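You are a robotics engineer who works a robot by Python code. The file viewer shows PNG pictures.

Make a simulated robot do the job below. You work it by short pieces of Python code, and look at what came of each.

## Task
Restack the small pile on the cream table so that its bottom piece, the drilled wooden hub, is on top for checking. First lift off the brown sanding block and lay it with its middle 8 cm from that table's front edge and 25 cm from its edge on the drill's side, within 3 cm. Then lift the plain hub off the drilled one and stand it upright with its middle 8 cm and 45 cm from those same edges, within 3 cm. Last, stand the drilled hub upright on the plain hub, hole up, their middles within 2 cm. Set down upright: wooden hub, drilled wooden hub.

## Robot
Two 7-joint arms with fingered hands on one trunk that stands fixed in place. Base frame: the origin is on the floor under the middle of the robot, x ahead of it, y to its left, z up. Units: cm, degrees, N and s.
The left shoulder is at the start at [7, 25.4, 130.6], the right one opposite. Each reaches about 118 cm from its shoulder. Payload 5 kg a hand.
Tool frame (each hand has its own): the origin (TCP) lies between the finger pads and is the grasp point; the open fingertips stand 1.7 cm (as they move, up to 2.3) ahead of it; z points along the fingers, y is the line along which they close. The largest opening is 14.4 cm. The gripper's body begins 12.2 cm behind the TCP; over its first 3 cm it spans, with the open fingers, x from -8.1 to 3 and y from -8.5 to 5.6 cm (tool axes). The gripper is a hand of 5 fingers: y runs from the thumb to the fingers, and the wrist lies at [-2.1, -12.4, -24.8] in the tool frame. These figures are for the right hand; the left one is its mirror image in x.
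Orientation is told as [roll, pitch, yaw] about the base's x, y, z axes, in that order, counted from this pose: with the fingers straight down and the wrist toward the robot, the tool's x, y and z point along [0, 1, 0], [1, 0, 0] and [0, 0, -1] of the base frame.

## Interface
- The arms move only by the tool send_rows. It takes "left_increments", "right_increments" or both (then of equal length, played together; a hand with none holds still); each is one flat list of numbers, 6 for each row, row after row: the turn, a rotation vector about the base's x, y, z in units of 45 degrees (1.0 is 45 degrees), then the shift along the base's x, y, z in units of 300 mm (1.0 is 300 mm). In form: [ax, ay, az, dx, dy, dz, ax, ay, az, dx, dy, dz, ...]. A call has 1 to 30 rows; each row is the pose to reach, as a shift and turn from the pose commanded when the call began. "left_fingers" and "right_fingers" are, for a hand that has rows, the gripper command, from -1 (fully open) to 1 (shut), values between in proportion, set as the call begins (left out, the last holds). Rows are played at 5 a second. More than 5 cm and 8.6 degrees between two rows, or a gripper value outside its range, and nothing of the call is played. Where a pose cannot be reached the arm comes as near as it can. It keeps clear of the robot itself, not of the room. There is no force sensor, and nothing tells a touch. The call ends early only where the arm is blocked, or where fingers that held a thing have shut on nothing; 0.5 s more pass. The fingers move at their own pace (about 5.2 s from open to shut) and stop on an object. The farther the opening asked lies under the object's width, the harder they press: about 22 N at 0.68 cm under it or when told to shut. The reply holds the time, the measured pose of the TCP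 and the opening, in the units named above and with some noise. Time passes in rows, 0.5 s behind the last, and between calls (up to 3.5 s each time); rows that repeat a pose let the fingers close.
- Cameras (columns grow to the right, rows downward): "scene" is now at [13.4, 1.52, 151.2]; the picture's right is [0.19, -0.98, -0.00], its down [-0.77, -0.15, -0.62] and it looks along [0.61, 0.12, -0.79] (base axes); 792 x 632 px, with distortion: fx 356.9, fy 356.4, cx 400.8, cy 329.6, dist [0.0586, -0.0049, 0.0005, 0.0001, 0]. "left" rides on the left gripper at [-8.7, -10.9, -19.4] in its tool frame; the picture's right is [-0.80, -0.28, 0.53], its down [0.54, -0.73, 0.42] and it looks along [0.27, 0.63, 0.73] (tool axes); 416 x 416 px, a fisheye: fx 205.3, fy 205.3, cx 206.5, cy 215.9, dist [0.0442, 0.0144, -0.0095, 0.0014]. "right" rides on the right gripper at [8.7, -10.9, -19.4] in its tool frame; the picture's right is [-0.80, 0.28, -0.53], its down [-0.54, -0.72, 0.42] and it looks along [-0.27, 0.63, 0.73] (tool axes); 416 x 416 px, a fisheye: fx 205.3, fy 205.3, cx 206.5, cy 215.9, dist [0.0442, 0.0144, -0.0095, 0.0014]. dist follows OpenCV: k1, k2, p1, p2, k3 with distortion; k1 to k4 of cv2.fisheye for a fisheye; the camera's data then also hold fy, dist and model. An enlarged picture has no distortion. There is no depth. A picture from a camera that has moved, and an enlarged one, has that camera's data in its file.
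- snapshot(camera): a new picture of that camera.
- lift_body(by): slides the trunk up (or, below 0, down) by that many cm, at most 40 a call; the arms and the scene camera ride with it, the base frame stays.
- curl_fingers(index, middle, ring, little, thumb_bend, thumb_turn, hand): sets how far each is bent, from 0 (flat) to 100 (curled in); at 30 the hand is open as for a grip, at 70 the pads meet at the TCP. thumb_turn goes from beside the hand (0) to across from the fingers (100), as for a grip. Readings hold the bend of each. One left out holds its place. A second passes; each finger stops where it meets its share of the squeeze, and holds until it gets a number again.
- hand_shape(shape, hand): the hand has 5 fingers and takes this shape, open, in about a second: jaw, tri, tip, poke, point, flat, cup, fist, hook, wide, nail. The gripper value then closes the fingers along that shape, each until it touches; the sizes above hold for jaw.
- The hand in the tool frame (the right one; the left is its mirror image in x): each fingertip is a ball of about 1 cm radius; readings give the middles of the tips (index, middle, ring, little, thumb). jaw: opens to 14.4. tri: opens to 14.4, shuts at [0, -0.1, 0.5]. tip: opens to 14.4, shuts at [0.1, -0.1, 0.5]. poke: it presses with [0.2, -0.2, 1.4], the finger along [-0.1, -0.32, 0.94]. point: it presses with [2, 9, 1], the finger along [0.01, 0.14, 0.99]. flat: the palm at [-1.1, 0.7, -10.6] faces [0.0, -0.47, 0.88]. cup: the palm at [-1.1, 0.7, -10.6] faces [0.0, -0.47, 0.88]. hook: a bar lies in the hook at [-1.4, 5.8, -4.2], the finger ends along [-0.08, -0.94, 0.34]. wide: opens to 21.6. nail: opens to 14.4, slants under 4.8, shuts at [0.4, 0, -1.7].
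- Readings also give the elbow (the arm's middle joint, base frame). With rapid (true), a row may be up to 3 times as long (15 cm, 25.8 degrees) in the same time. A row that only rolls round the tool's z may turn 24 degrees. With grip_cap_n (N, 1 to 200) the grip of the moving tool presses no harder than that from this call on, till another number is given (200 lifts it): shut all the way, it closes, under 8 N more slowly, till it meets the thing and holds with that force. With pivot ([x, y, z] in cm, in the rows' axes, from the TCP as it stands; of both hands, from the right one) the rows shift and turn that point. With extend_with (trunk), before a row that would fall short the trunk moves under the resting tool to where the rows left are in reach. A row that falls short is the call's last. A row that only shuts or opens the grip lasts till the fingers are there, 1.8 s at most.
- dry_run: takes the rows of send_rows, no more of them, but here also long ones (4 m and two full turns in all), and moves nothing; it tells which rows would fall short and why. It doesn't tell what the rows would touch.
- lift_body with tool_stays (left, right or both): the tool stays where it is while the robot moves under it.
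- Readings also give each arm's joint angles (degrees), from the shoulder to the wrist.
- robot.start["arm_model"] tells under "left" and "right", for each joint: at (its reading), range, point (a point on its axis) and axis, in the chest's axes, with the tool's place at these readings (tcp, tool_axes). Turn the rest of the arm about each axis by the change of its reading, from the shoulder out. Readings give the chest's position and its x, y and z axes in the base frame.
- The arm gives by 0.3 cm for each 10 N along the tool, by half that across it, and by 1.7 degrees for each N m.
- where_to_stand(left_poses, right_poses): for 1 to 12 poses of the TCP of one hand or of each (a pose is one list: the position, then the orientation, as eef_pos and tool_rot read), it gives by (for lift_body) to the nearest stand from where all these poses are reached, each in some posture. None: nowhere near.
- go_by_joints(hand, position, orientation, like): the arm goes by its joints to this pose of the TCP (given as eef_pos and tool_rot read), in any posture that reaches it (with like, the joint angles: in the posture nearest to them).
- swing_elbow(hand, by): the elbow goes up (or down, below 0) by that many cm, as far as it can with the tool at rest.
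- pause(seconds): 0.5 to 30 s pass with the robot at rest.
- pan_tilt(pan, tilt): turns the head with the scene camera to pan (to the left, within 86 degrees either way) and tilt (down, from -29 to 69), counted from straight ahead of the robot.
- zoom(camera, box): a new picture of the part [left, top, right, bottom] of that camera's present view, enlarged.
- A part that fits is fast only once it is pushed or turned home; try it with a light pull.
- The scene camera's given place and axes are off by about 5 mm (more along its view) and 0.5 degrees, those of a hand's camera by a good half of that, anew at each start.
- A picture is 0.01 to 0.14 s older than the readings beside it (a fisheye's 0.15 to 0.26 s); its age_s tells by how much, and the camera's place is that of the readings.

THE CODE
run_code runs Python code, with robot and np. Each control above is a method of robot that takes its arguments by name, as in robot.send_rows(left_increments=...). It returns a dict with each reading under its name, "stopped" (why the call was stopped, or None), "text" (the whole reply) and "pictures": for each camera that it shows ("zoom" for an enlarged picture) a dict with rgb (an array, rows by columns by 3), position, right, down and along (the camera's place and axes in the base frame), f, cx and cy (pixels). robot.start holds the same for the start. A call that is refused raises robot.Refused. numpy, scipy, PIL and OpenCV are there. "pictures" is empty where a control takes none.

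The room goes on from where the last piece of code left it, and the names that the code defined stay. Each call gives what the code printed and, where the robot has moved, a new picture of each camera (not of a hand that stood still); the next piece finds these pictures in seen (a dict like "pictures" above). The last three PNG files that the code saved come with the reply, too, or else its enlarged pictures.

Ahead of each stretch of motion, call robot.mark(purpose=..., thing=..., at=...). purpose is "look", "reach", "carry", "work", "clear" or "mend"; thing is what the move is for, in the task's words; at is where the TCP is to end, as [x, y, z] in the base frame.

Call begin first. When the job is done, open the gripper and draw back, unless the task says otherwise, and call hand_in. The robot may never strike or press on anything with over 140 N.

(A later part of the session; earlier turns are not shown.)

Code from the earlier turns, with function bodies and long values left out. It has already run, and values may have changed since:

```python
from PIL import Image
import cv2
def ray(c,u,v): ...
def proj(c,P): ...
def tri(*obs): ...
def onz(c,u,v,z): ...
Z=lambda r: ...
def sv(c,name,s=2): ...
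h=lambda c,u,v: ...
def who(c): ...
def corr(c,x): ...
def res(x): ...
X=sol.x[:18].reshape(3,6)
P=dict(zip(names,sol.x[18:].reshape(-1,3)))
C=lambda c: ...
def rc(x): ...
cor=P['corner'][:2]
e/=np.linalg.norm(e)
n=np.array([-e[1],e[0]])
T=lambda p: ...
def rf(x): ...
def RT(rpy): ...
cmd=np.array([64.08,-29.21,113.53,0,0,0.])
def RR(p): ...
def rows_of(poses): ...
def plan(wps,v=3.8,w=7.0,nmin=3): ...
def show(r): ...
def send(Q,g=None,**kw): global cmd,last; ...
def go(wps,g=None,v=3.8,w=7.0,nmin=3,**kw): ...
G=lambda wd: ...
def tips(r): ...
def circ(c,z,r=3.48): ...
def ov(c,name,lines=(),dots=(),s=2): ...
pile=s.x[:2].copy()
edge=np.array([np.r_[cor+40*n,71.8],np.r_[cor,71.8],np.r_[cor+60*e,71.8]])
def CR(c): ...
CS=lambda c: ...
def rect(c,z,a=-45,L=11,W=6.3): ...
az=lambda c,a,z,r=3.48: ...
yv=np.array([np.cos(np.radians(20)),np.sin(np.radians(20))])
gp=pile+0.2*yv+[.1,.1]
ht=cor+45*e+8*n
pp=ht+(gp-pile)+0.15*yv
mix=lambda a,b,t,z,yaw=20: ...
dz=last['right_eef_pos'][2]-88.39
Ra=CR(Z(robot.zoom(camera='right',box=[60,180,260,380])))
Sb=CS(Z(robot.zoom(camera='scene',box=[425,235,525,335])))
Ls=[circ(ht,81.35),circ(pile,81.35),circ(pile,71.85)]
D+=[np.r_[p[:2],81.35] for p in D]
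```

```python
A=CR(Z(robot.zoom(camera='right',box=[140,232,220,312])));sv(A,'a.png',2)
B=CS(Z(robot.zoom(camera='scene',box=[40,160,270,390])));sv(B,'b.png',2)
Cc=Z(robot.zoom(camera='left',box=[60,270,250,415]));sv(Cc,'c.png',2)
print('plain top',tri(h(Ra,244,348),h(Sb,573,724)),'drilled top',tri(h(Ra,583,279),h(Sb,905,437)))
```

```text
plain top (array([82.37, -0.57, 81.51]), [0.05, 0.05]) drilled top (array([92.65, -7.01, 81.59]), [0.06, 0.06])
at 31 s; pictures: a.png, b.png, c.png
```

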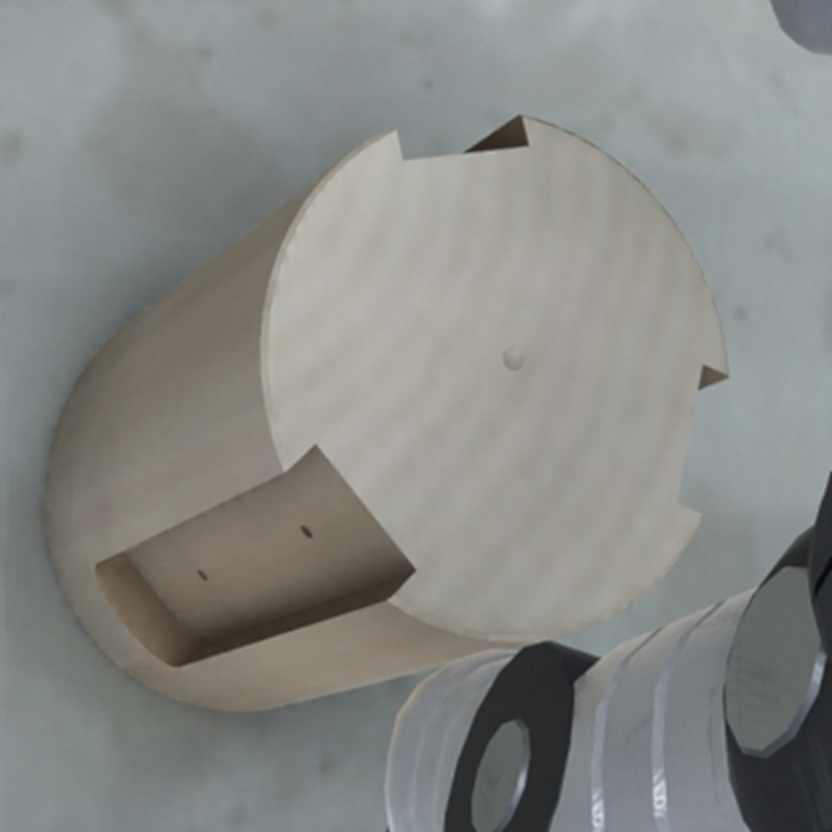

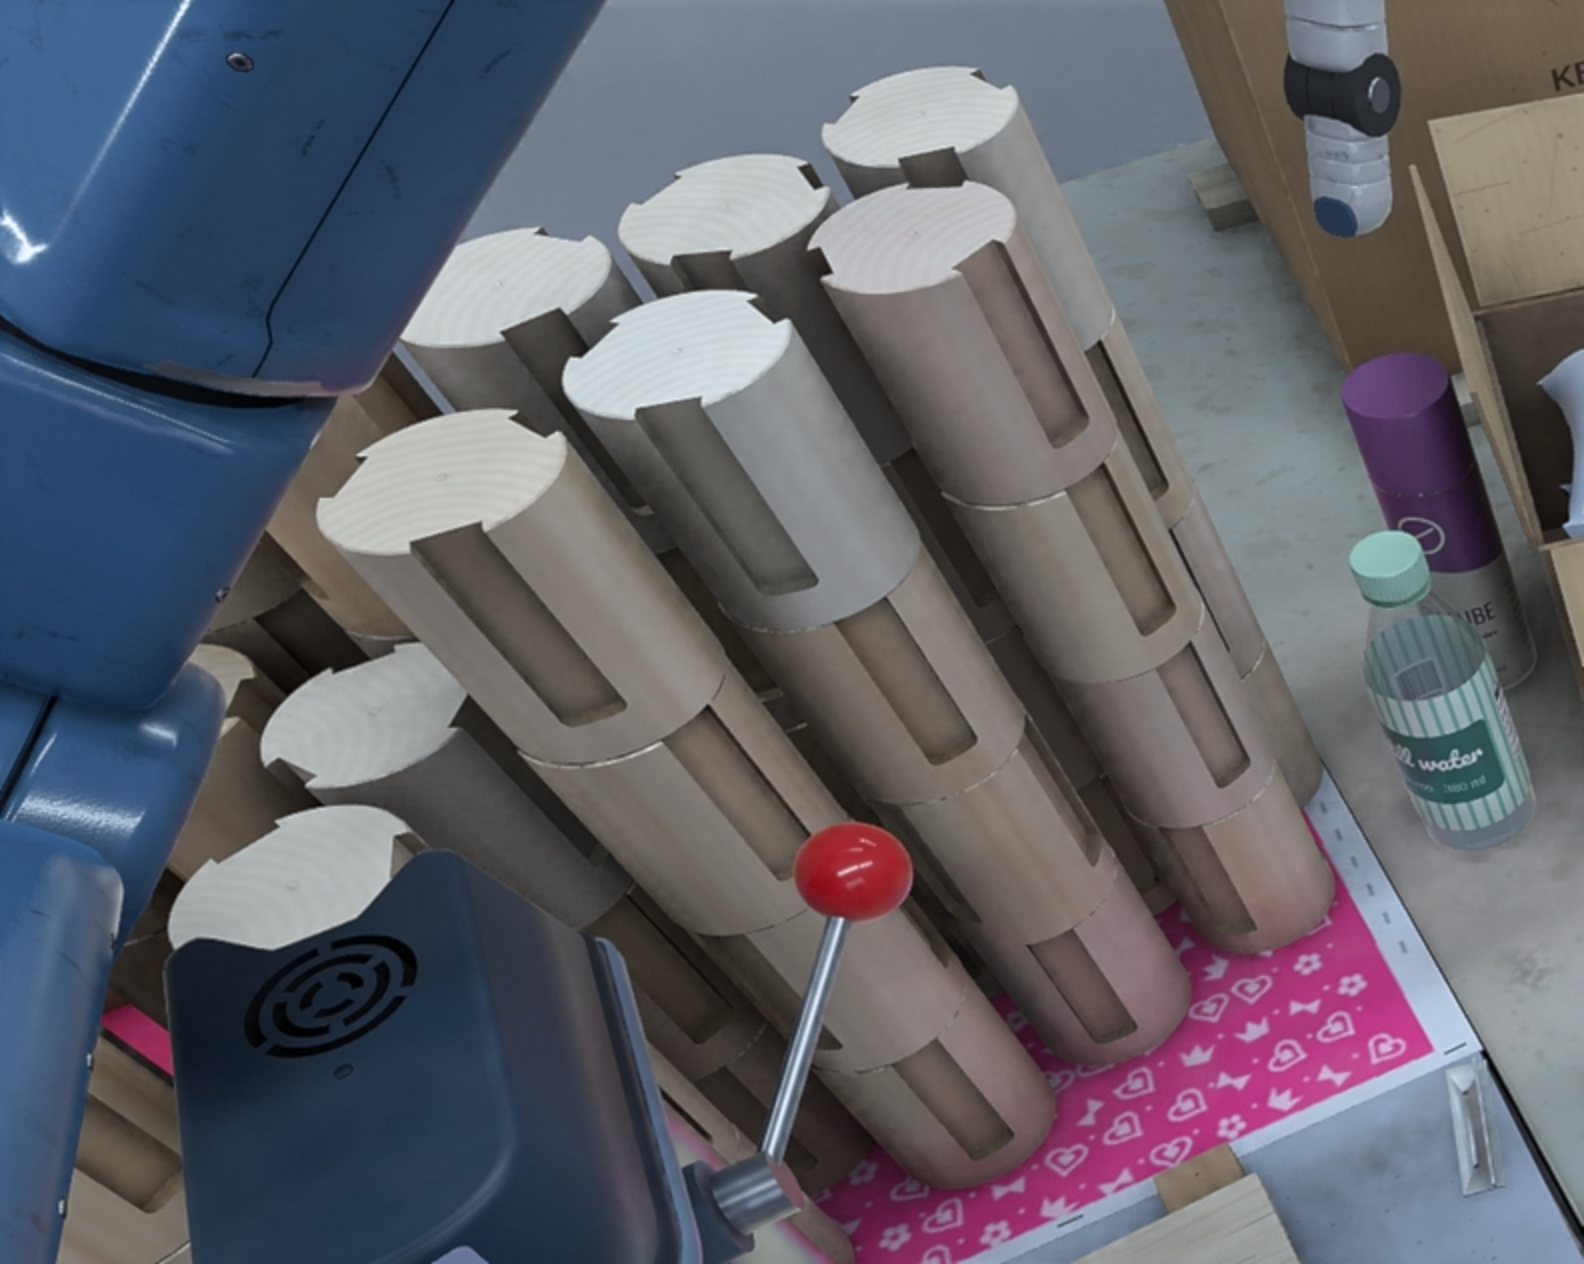

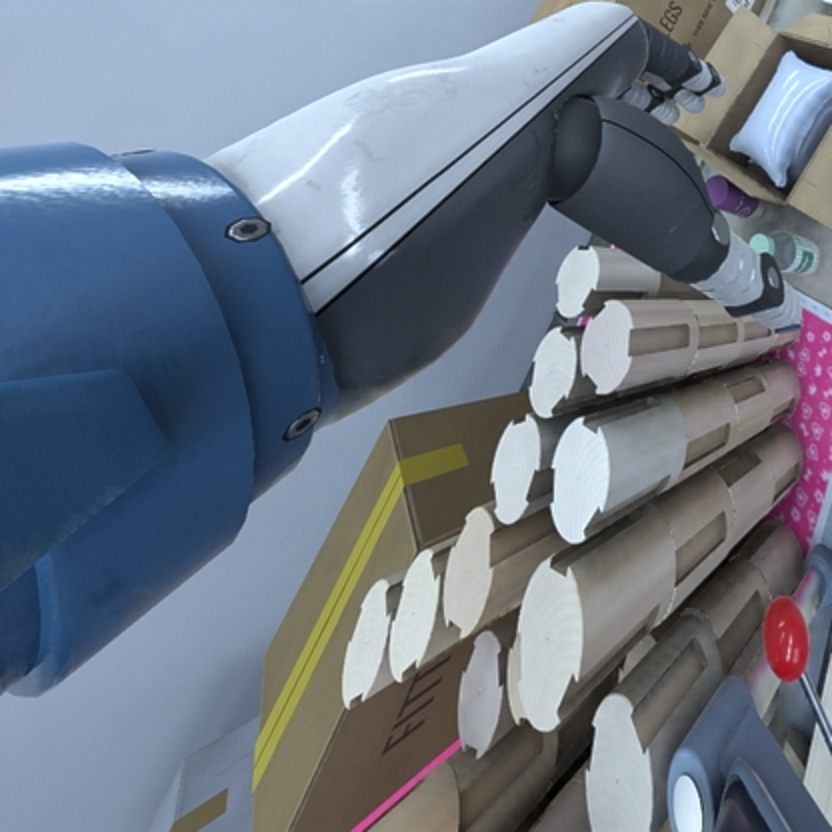

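```python
r=go([[gp[0]-.05,gp[1],78.75,0,0,20]],v=2.2,g=G(8.6))
r=send([cmd],g=1,grip_cap_n=15)
Ra=CR(Z(robot.zoom(camera='right',box=[115,190,265,340])));Sb=CS(Z(robot.zoom(camera='scene',box=[425,235,525,335])))
Ls=[circ(ht,81.35),circ(pile,81.35),circ(pile,71.85)];D=list(tips(last)[[0,1,4]])
ov(Ra,'a.png',Ls,D);ov(Sb,'b.png',Ls,D,1)
grip2=np.array(last['right_eef_pos'])
```

```text
time 32.4
stopped None
right_eef_pos [93.1, -6.84, 78.78]
right_tool_rot [-0.1, 0.1, 20.0]
right_grip_width 8.7
right_bend [46.0, 46.0, 95.0, 96.0, 46.0, 99.0]
right_fingertips [[1.2, 5.31, 0.62], [-1.2, 5.24, 0.61], [-3.49, -0.93, -7.76], [-5.21, -1.12, -8.7], [0.01, -5.49, 0.35]]
right_joint angles [54.0, 17.2, -56.5, 63.9, 38.9, -55.7, 19.2]
right_elbow [45.29, -36.23, 105.32]
chest position [0.82, 0.16, 130.55]
time 35.7
stopped None
right_eef_pos [93.1, -6.87, 78.81]
right_tool_rot [-0.2, -0.1, 20.0]
right_grip_width 0.01
right_bend [70.0, 71.0, 95.0, 96.0, 70.0, 100.0]
right_fingertips [[1.18, 0.66, 0.59], [-1.23, 0.58, 0.67], [-3.47, -1.01, -7.95], [-5.16, -1.2, -8.72], [0.04, -0.91, 0.29]]
right_joint angles [54.0, 17.2, -56.5, 64.0, 38.7, -55.7, 19.3]
right_elbow [45.29, -36.23, 105.32]
chest position [0.82, 0.16, 130.55]
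at 36 s; pictures: scene, right, a.png, b.png
```

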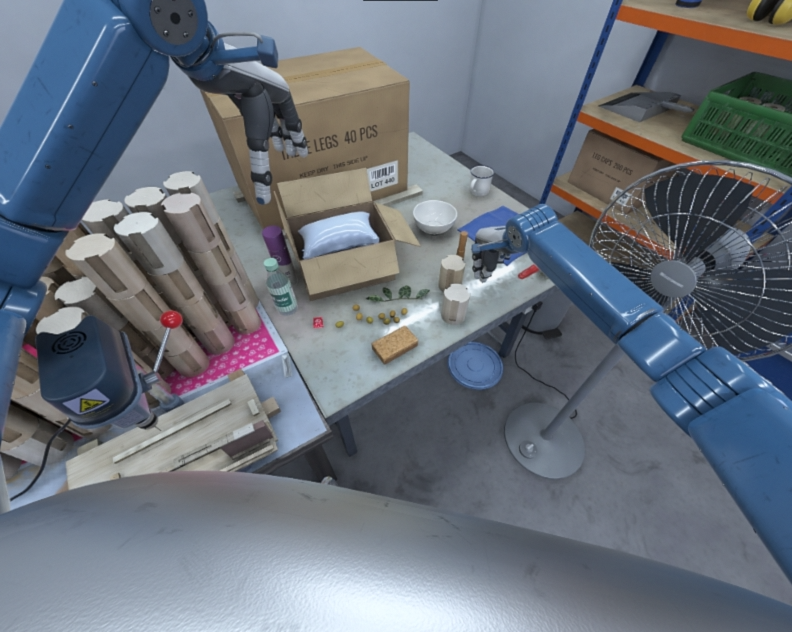

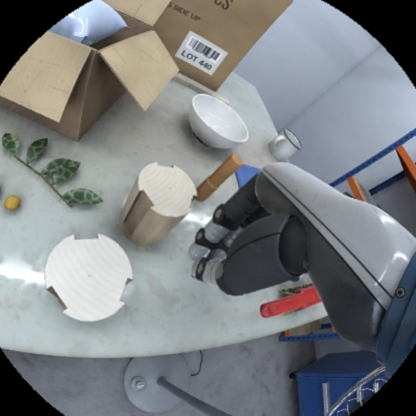

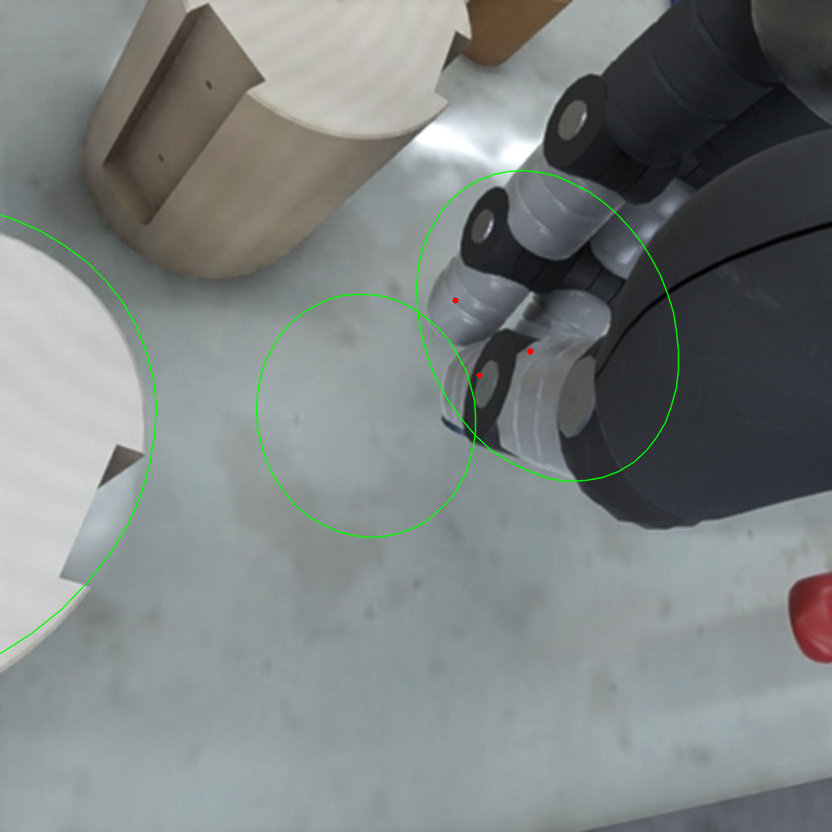

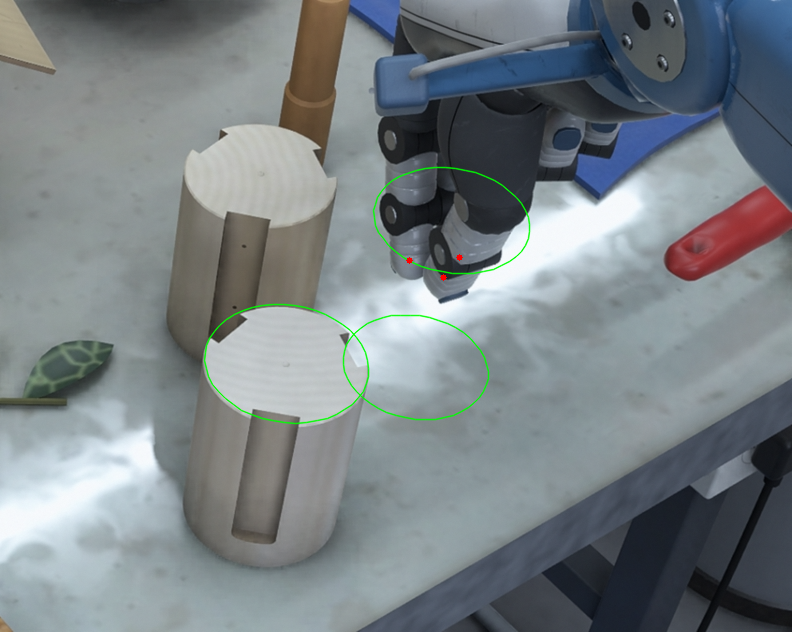

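```python
Ra=CR(Z(robot.zoom(camera='right',box=[105,120,255,270])));Sb=CS(Z(robot.zoom(camera='scene',box=[405,220,505,320])))
D=[P['peg'],P['leaf2'],P['stem']]
ov(Ra,'a.png',[],D);ov(Sb,'b.png',[],D,2)
La=corr(Z(robot.zoom(camera='left',box=[300,125,385,210])),X[2]);ov(La,'c.png',[],D)
print(last['text'])
```

```text
time: 35.7
left_eef_pos: [72.13, 35.19, 116.76]
left_tool_rot: [-0.1, 0.1, 0.1]
left_grip_width: 14.36
left_shape: jaw
left_bend: [30.0, 30.0, 30.0, 30.0, 30.0, 97.0]
left_fingertips: [[-0.89, 8.17, 0.5], [1.69, 8.22, 0.55], [3.88, 8.3, 0.04], [6.13, 8.04, -2.57], [0.0, -8.29, 0.29]]
left_joint angles: [55.1, 51.0, -27.8, 115.0, 54.2, -100.7, 37.3]
left_elbow: [33.63, 60.56, 115.68]
right_eef_pos: [93.1, -6.87, 78.81]
right_tool_rot: [-0.2, -0.1, 20.0]
right_grip_width: 0.01
right_shape: tri
right_bend: [70.0, 71.0, 95.0, 96.0, 70.0, 100.0]
right_fingertips: [[1.18, 0.66, 0.59], [-1.23, 0.58, 0.67], [-3.47, -1.01, -7.95], [-5.16, -1.2, -8.72], [0.04, -0.91, 0.29]]
right_joint angles: [54.0, 17.2, -56.5, 64.0, 38.7, -55.7, 19.3]
right_elbow: [45.29, -36.23, 105.32]
right joints allow a turn about the tool's z of: [90.0, -60.0]
trunk travel left (down, up): [-40.3, 53.7]
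chest position: [0.82, 0.16, 130.55]
chest axes: [[1.0, 0.0, -0.0063], [0.0, 1.0, -0.0014], [0.0063, 0.0014, 1.0]]
head pan, tilt: [11.2, 51.6]
at 36 s; pictures: a.png, b.png, c.png
```

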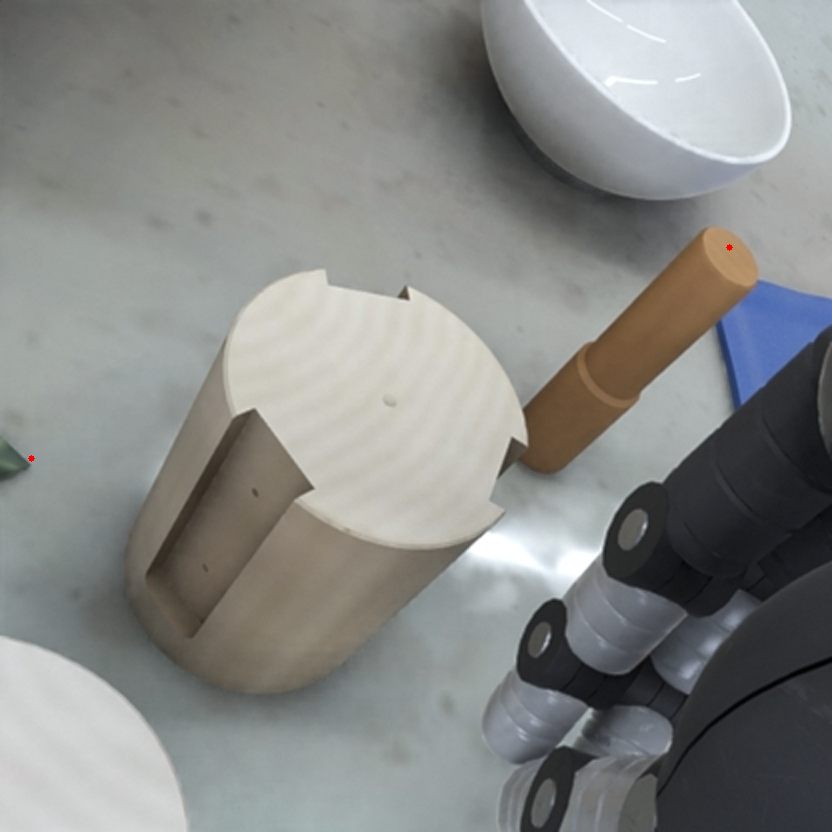

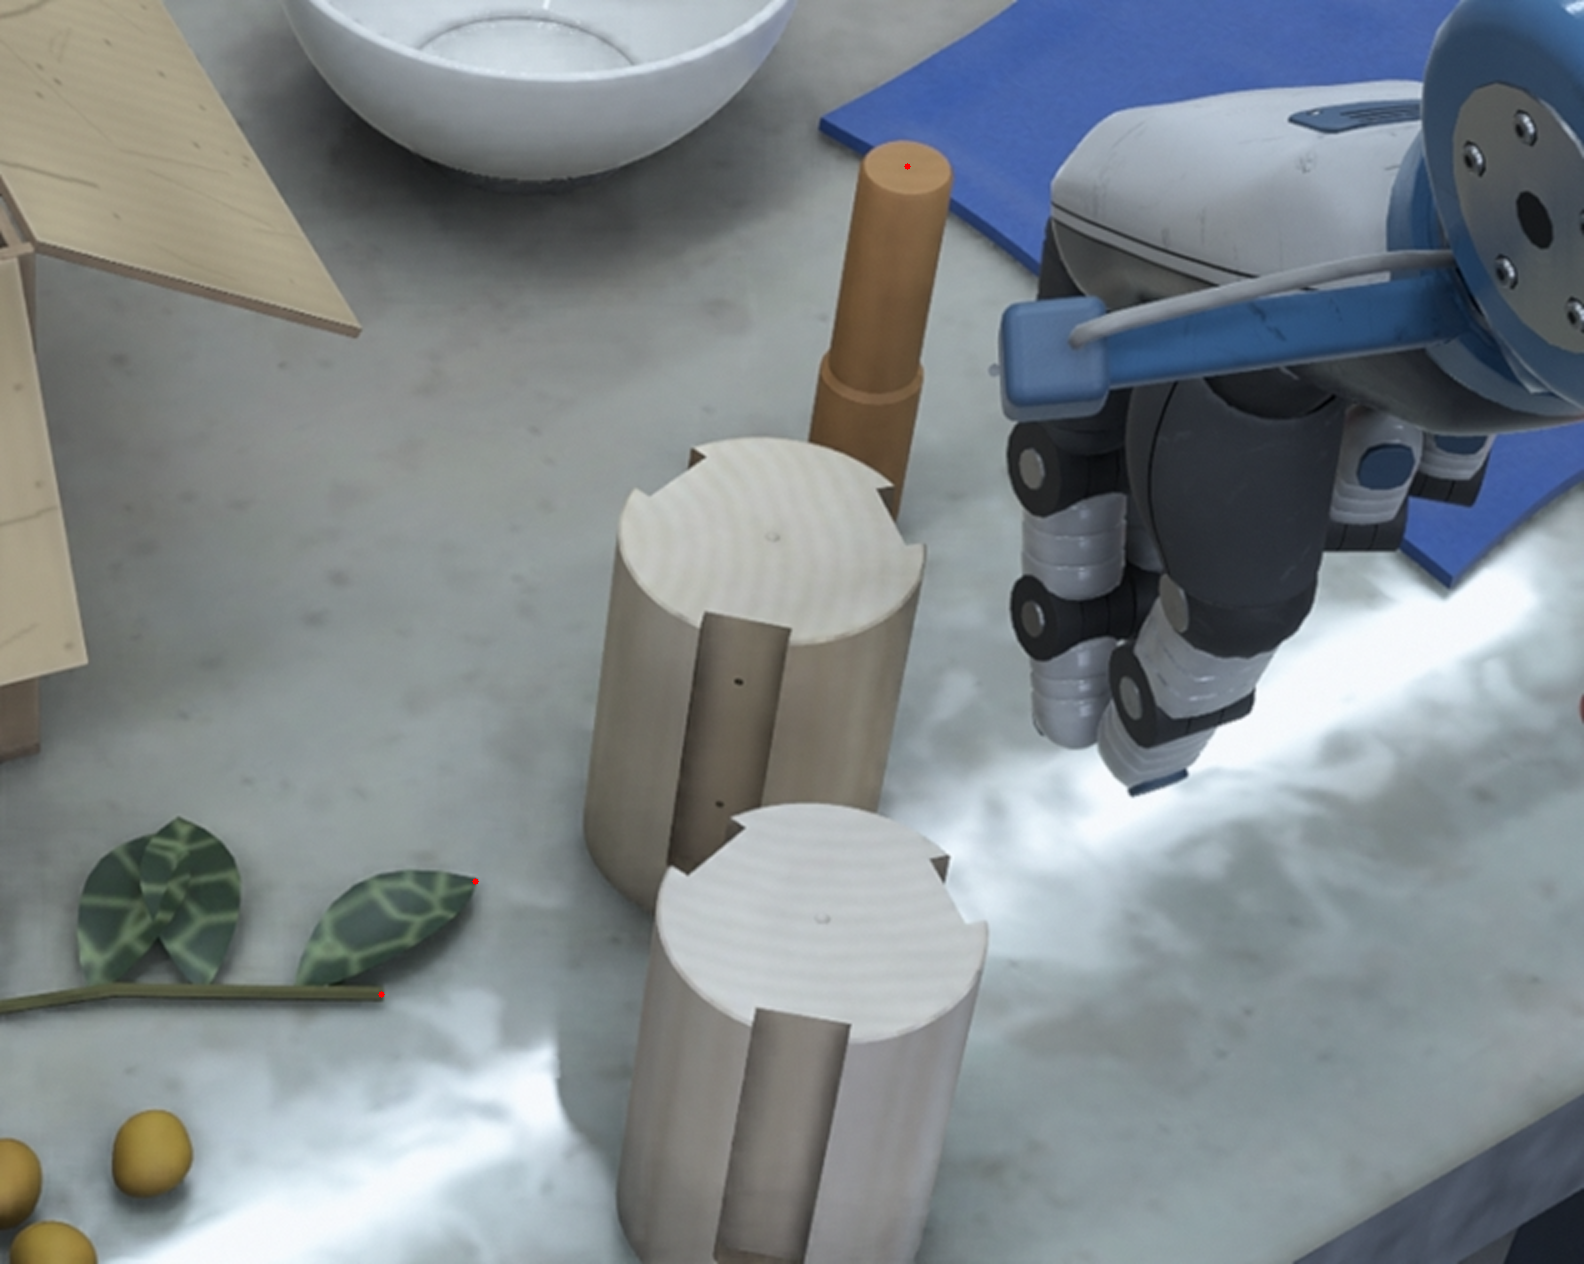

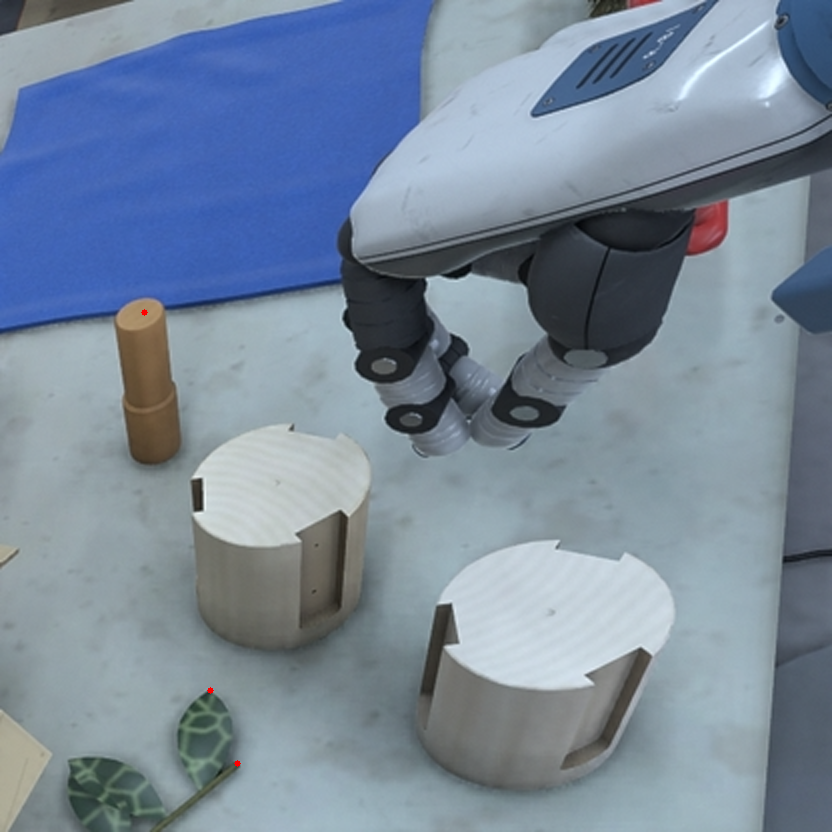

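```python
dh,_=tri(h(Ra,390,401),h(Sb,773,537),h(La,277,482));print(dh,_)
ph,_=tri(h(Sb,823,918),h(La,550,612));print(ph,_,T(ph))
for c,u,v in (h(Ra,390,401),h(Sb,773,537),h(La,277,482),h(Sb,823,918),h(La,550,612)):print(onz(c,u,v,81.35))
for c,cc,L in ((Ra,(390,401),[(236,416),(298,499),(325,270),(407,287),(528,447),(504,510)]),(Sb,(773,537),[(701,628),(787,643),(634,489),(692,448),(893,485),(926,546)])):
    o=onz(*h(c,*cc),81.35)
    for u,v in L:
        p=onz(*h(c,u,v),81.35)-o;print(round(np.degrees(np.arctan2(p[1],p[0])),1),round(np.linalg.norm(p),2),end=' | ')
    print()
print('flap',tri(h(Sb,361,330),h(La,52,754)))
```

```text
[94.46  1.74 81.16] [0.08, 0.07, 0.01]
[82.57 -0.5  81.28] [0.03, 0.03] [44.95  7.96]
[94.19  1.64 81.35]
[94.33  1.77 81.35]
[94.35  1.82 81.35]
[82.54 -0.52 81.35]
[82.53 -0.44 81.35]
158.2 3.5 | -168.0 3.5 | 72.1 3.46 | 38.1 3.43 | -48.6 3.48 | -82.5 3.44 | 
159.2 3.58 | -169.0 3.52 | 73.0 3.47 | 38.8 3.47 | -47.5 3.44 | -83.8 3.48 | 
flap (array([86.68, 14.53, 89.19]), [4.34, 4.34])
at 36 s; pictures: none, as the robot has not moved
```

```python
def rectify(c,cen,z,half=4,N=400):
    g=np.linspace(half,-half,N);Xg,Yg=np.meshgrid(g,g,indexing='ij')
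    uv=proj(c,np.c_[Xg.ravel()+cen[0],Yg.ravel()+cen[1],np.full(N*N,z)]).reshape(N,N,2).astype(np.float32)
    im=cv2.remap(c['rgb'],uv[...,0],uv[...,1],cv2.INTER_CUBIC).astype(np.float32)
    gch=cv2.GaussianBlur(im[...,2],(0,0),2);hp=gch-cv2.GaussianBlur(gch,(0,0),14)
    return np.clip(128+hp*18,0,255).astype(np.uint8)
o0=onz(*h(A,513,358),81.35);o1=onz(*h(Ra,390,401),81.35)
Image.fromarray(np.hstack([rectify(A,o0,81.35),rectify(Ra,o1,81.35),rectify(Sb,dh,81.2)])).save('a.png')
print('flap',tri(h(Sb,361,330),h(La,20,551)))
for yaw in(-5,55):
    print(robot.dry_run(right_increments=rows_of([[94.4,1.75,85,0,0,yaw],[94.4,1.75,78,0,0,yaw]]))['text'])
```

```text
flap (array([98.34, 12.08, 82.39]), [0.09, 0.09])
every row is in reach
right fingertips at the last pose, as now bent (base frame): [[94.9, 2.8, 77.5], [94.7, 0.4, 77.6], [93.0, -1.8, 86.1], [92.7, -3.4, 87.0], [93.4, 1.7, 77.7]]
every row is in reach
right fingertips at the last pose, as now bent (base frame): [[93.6, 2.7, 77.5], [95.6, 1.4, 77.6], [96.6, -1.2, 86.1], [97.9, -2.2, 87.0], [93.8, 0.9, 77.7]]
at 36 s; pictures: scene, a.png
```

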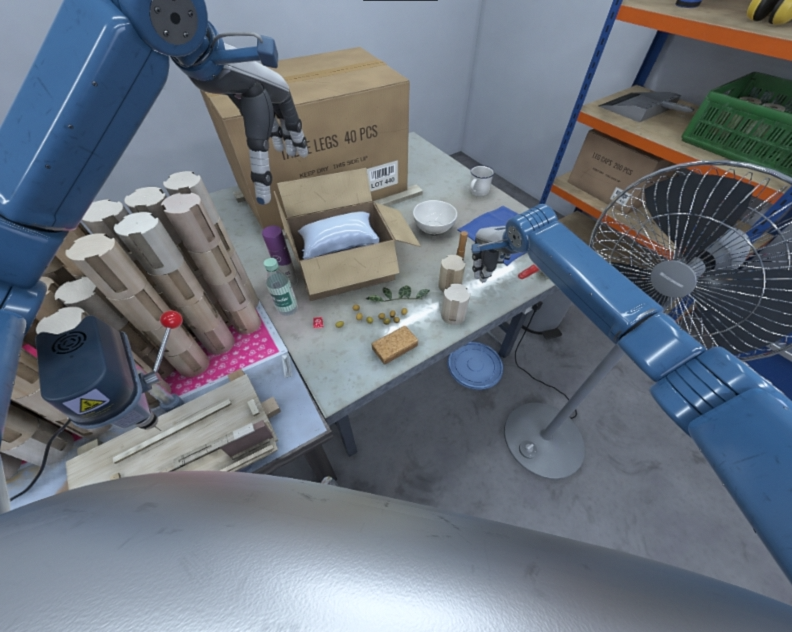

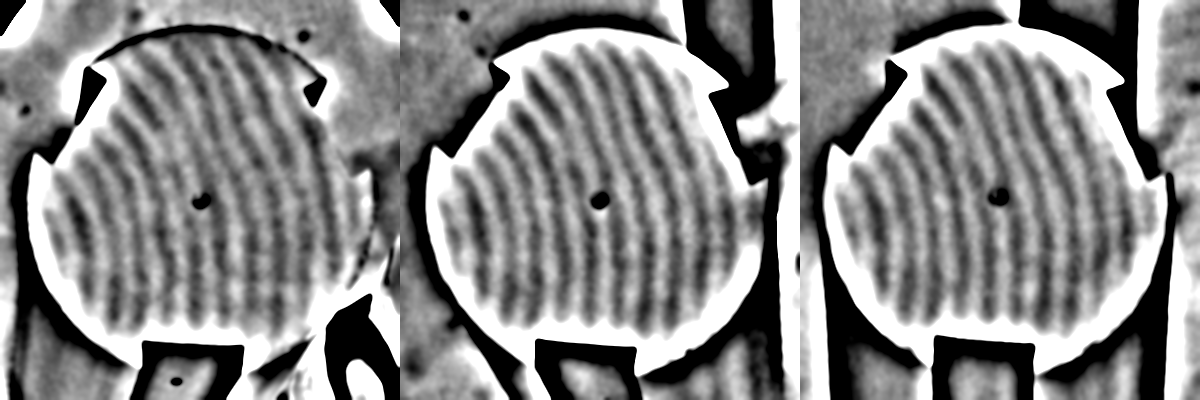

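```python
y2=np.array([np.cos(np.radians(-5)),np.sin(np.radians(-5))])
d2=np.array([94.3,1.72]);g2=d2+0.4*y2+[.08,.1]
robot.mark(purpose='mend',thing='drilled wooden hub',at=[float(g2[0]),float(g2[1]),78.8])
c_=cmd[:2].copy()
r=go([mix(c_,g2,.02,83.2,17),mix(c_,g2,.5,85.6,6),mix(c_,g2,1,84.4,-5)],v=1.7,g=G(8.7))
Ra=CR(Z(robot.zoom(camera='right',box=[100,190,270,360])));Sb=CS(Z(robot.zoom(camera='scene',box=[405,215,505,315])))
La=corr(Z(robot.zoom(camera='left',box=[300,125,385,210])),X[2])
Ls=[circ(ph,81.35),circ(d2,81.35)];D=list(tips(last)[[0,1,4]]);D+=[np.r_[p[:2],81.35] for p in D]
ov(Ra,'a.png',Ls,D);ov(Sb,'b.png',Ls,D,2);ov(La,'c.png',Ls,D)
```

```text
time 38.7
stopped None
right_eef_pos [94.76, 1.72, 84.47]
right_tool_rot [-0.2, 0.0, -4.9]
right_grip_width 8.65
right_bend [46.0, 46.0, 95.0, 96.0, 46.0, 99.0]
right_fingertips [[1.25, 5.22, 0.53], [-1.24, 5.34, 0.65], [-3.47, -1.01, -7.95], [-5.16, -1.2, -8.72], [0.06, -5.43, 0.37]]
right_joint angles [58.5, 5.5, -57.0, 59.9, 20.1, -71.1, 50.8]
right_elbow [48.04, -26.96, 107.57]
chest position [0.8, 0.17, 130.6]
at 39 s; pictures: scene, right, a.png, b.png, c.png
```

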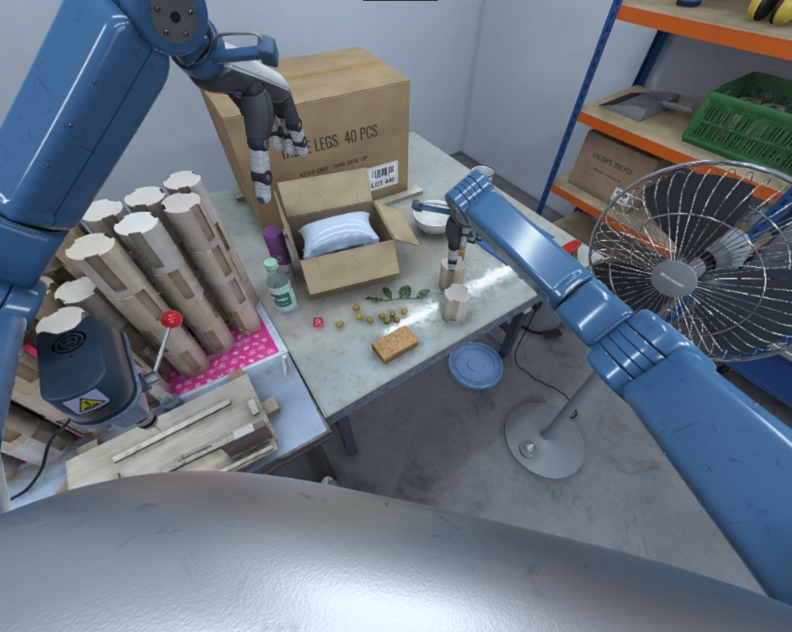

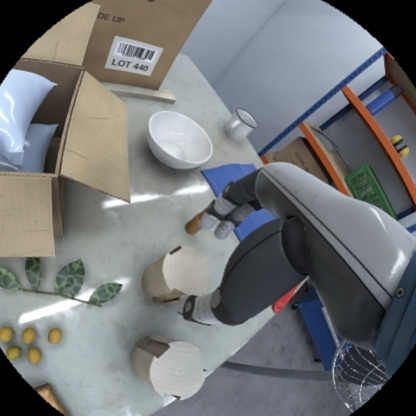

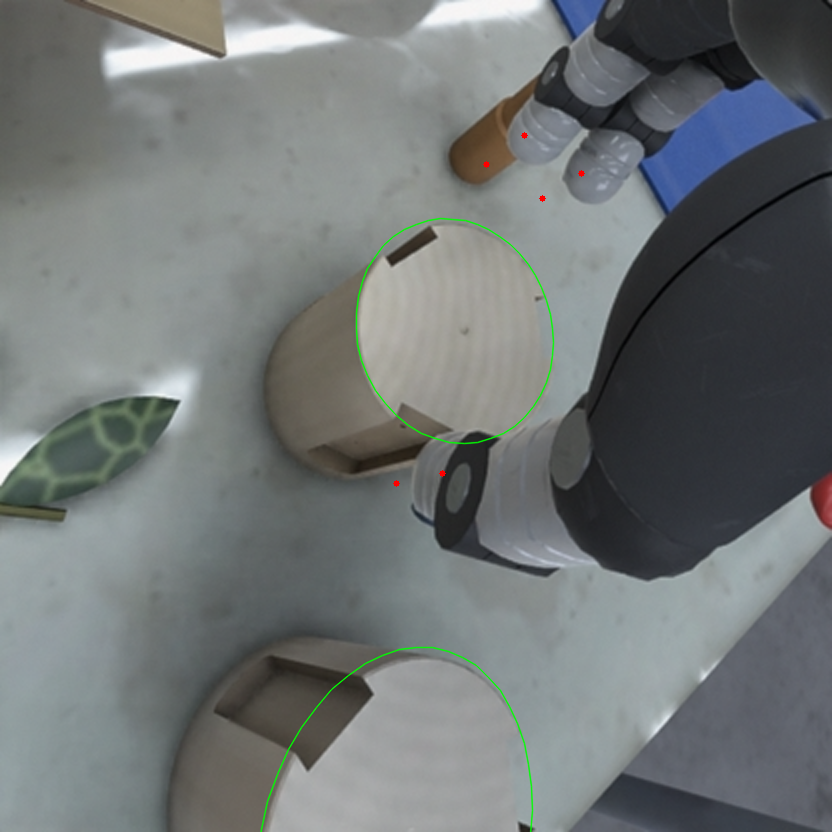

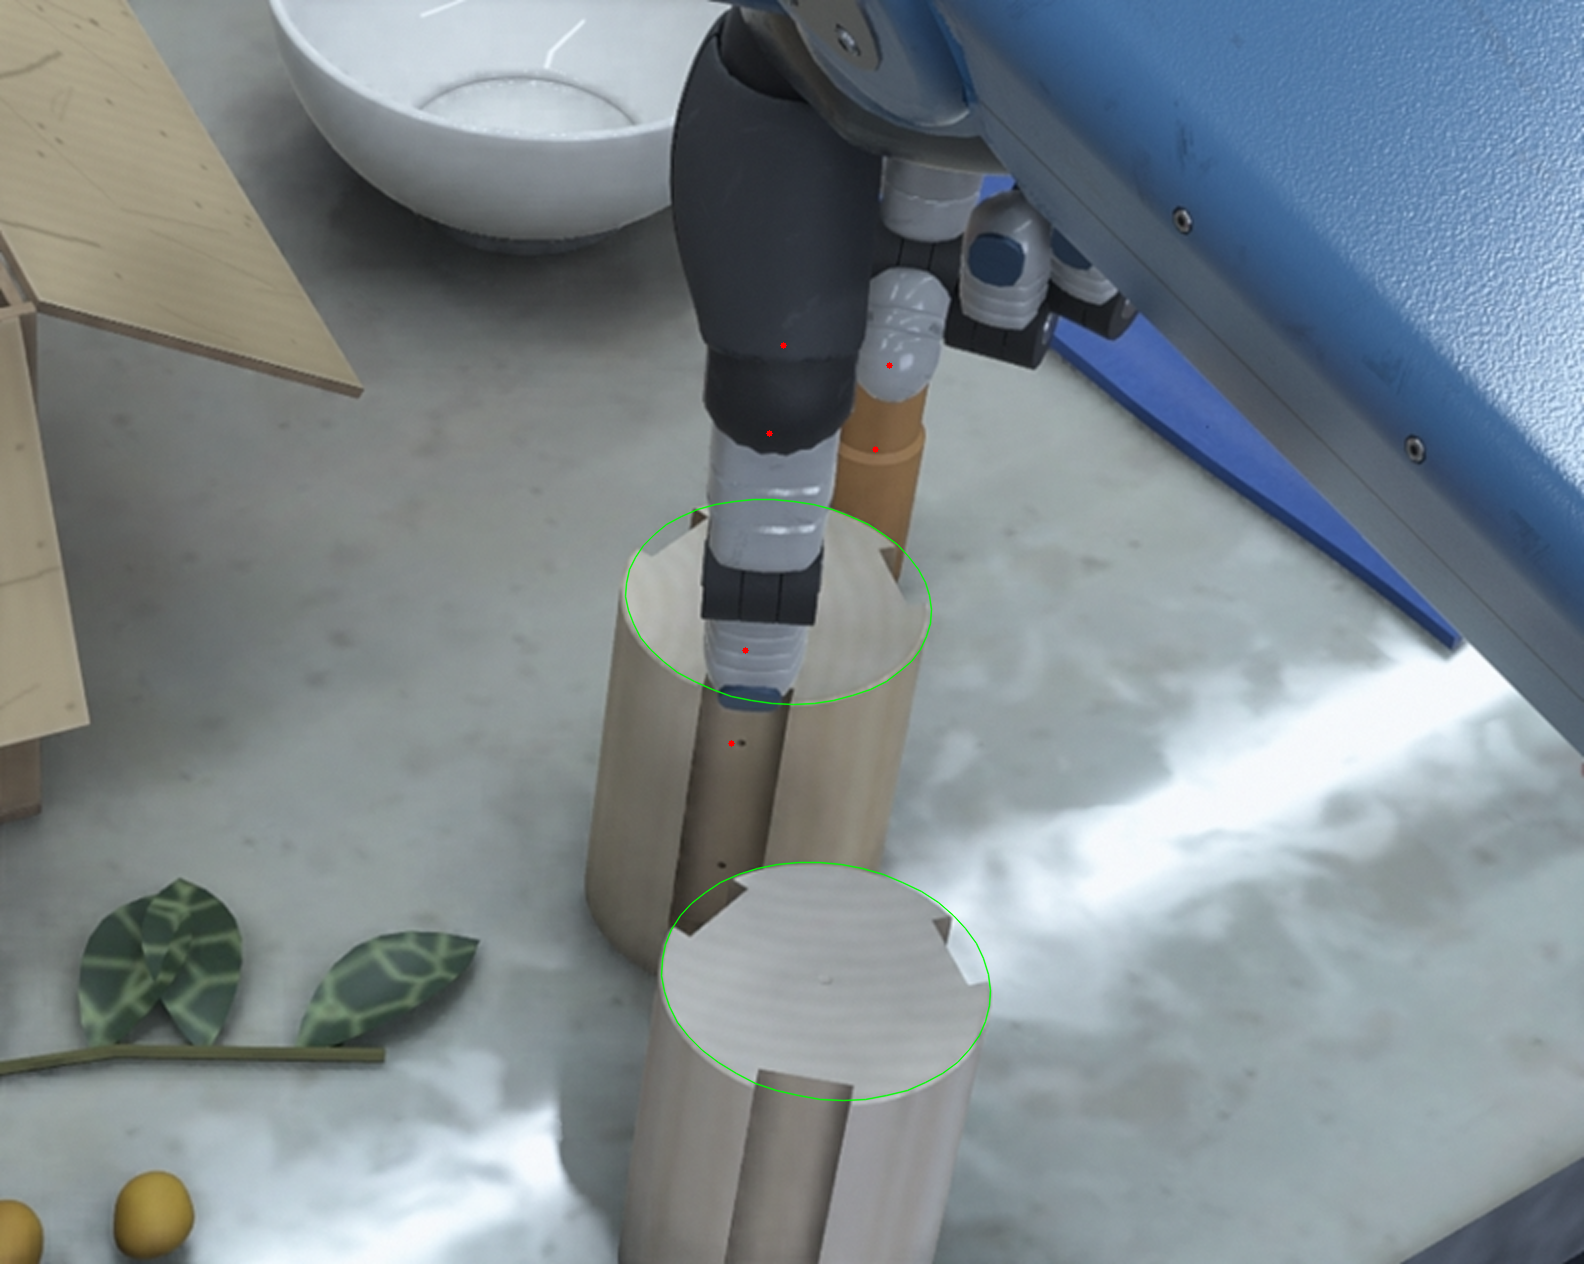

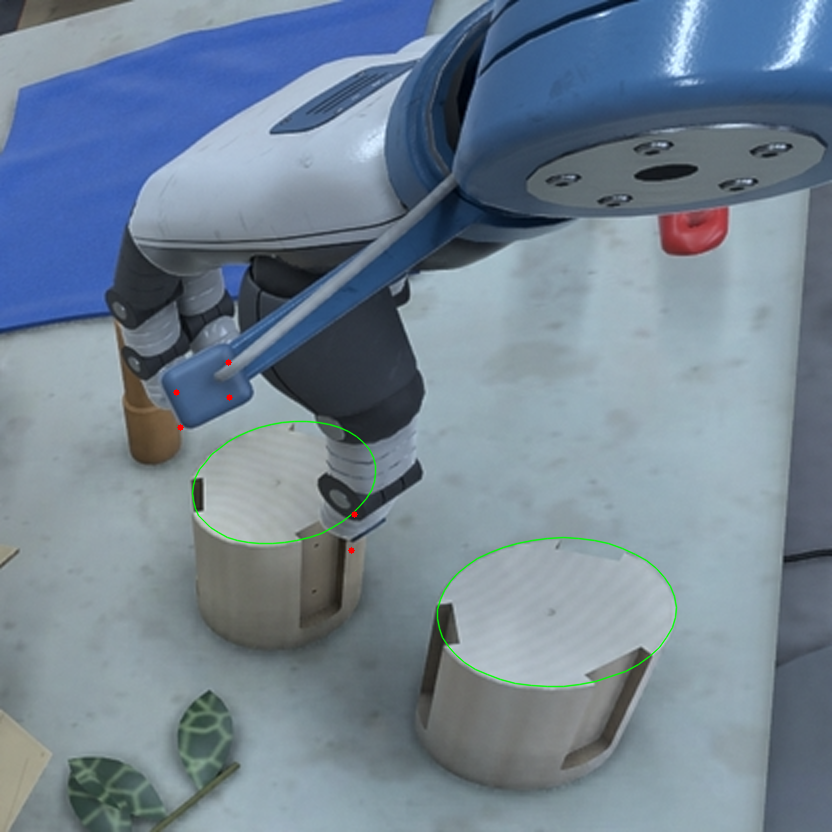

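```python
g2=g2+[-.05,.12]
robot.mark(purpose='reach',thing='drilled wooden hub',at=[float(g2[0]),float(g2[1]),78.7])
r=go([[g2[0],g2[1],78.65,0,0,-5]],v=2.0)
Ra=CR(Z(robot.zoom(camera='right',box=[115,190,265,340])))
Ls=[circ(ph,81.35),circ(d2,81.35)];D=list(tips(last)[[0,1,4]])
ov(Ra,'a.png',Ls,D)
```

```text
time 40.1
stopped None
right_eef_pos [94.68, 1.77, 78.71]
right_tool_rot [-0.2, 0.1, -4.9]
right_grip_width 8.65
right_bend [46.0, 46.0, 95.0, 96.0, 46.0, 99.0]
right_fingertips [[1.25, 5.22, 0.53], [-1.24, 5.34, 0.65], [-3.47, -1.01, -7.95], [-5.16, -1.2, -8.72], [0.06, -5.43, 0.37]]
right_joint angles [55.9, 4.0, -57.4, 55.0, 17.8, -65.7, 51.3]
right_elbow [46.66, -26.18, 105.89]
chest position [0.8, 0.18, 130.6]
at 40 s; pictures: scene, right, a.png
```

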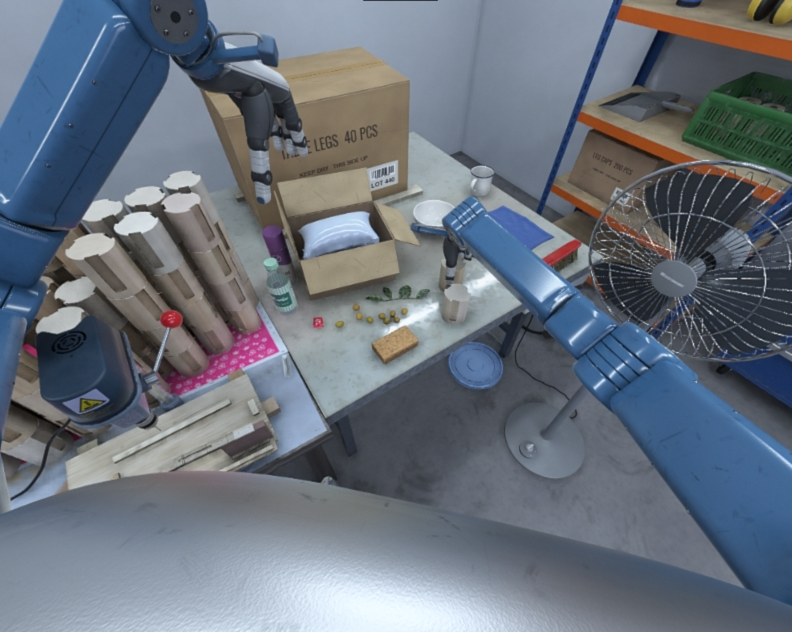

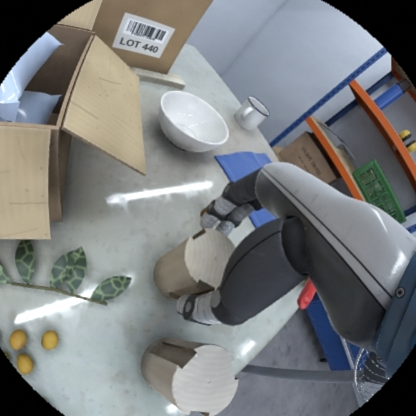

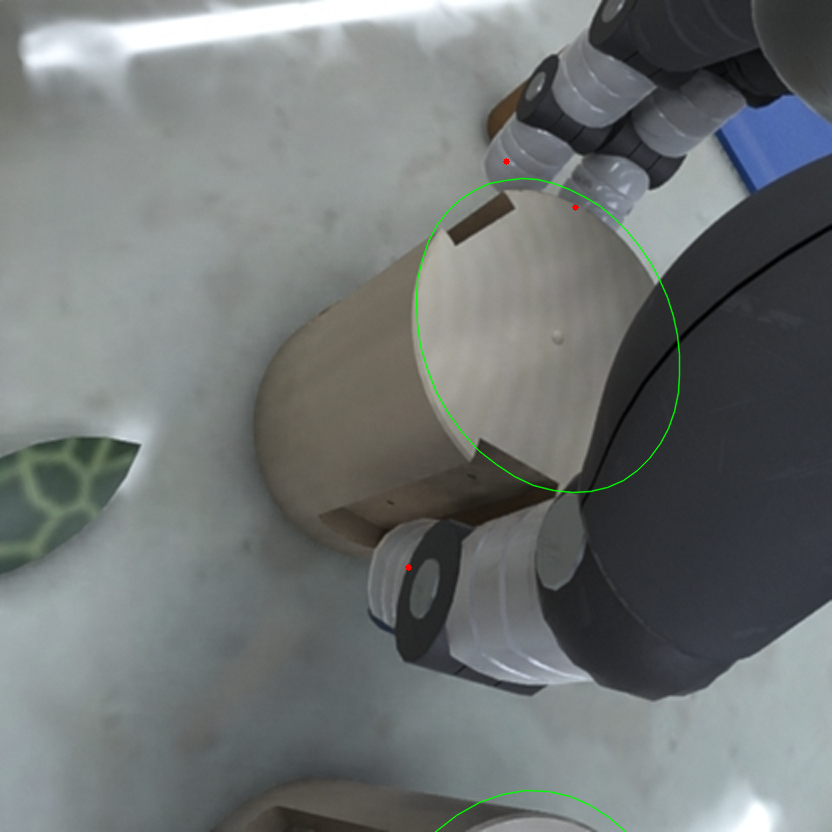

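```python
r=send([cmd],g=G(4.2),grip_cap_n=15)
Ra=CR(Z(robot.zoom(camera='right',box=[115,190,265,340])));Sb=CS(Z(robot.zoom(camera='scene',box=[405,215,505,315])))
D=list(tips(last)[[0,1,4]])
ov(Ra,'a.png',Ls,D);ov(Sb,'b.png',Ls,D,1)
grip2=np.array(last['right_eef_pos'])
```

```text
time 42.2
stopped None
right_eef_pos [94.71, 1.81, 78.67]
right_tool_rot [-0.3, 0.1, -4.9]
right_grip_width 5.57
right_bend [56.0, 56.0, 100.0, 100.0, 55.0, 100.0]
right_fingertips [[1.22, 3.61, 0.48], [-1.22, 3.55, 0.43], [-3.43, -0.77, -9.12], [-5.21, -0.74, -9.89], [-0.03, -4.23, 0.35]]
right_joint angles [55.9, 3.9, -57.5, 54.8, 17.7, -65.6, 51.3]
right_elbow [47.0, -25.78, 106.24]
chest position [0.81, 0.18, 130.6]
at 42 s; pictures: scene, right, a.png, b.png
```

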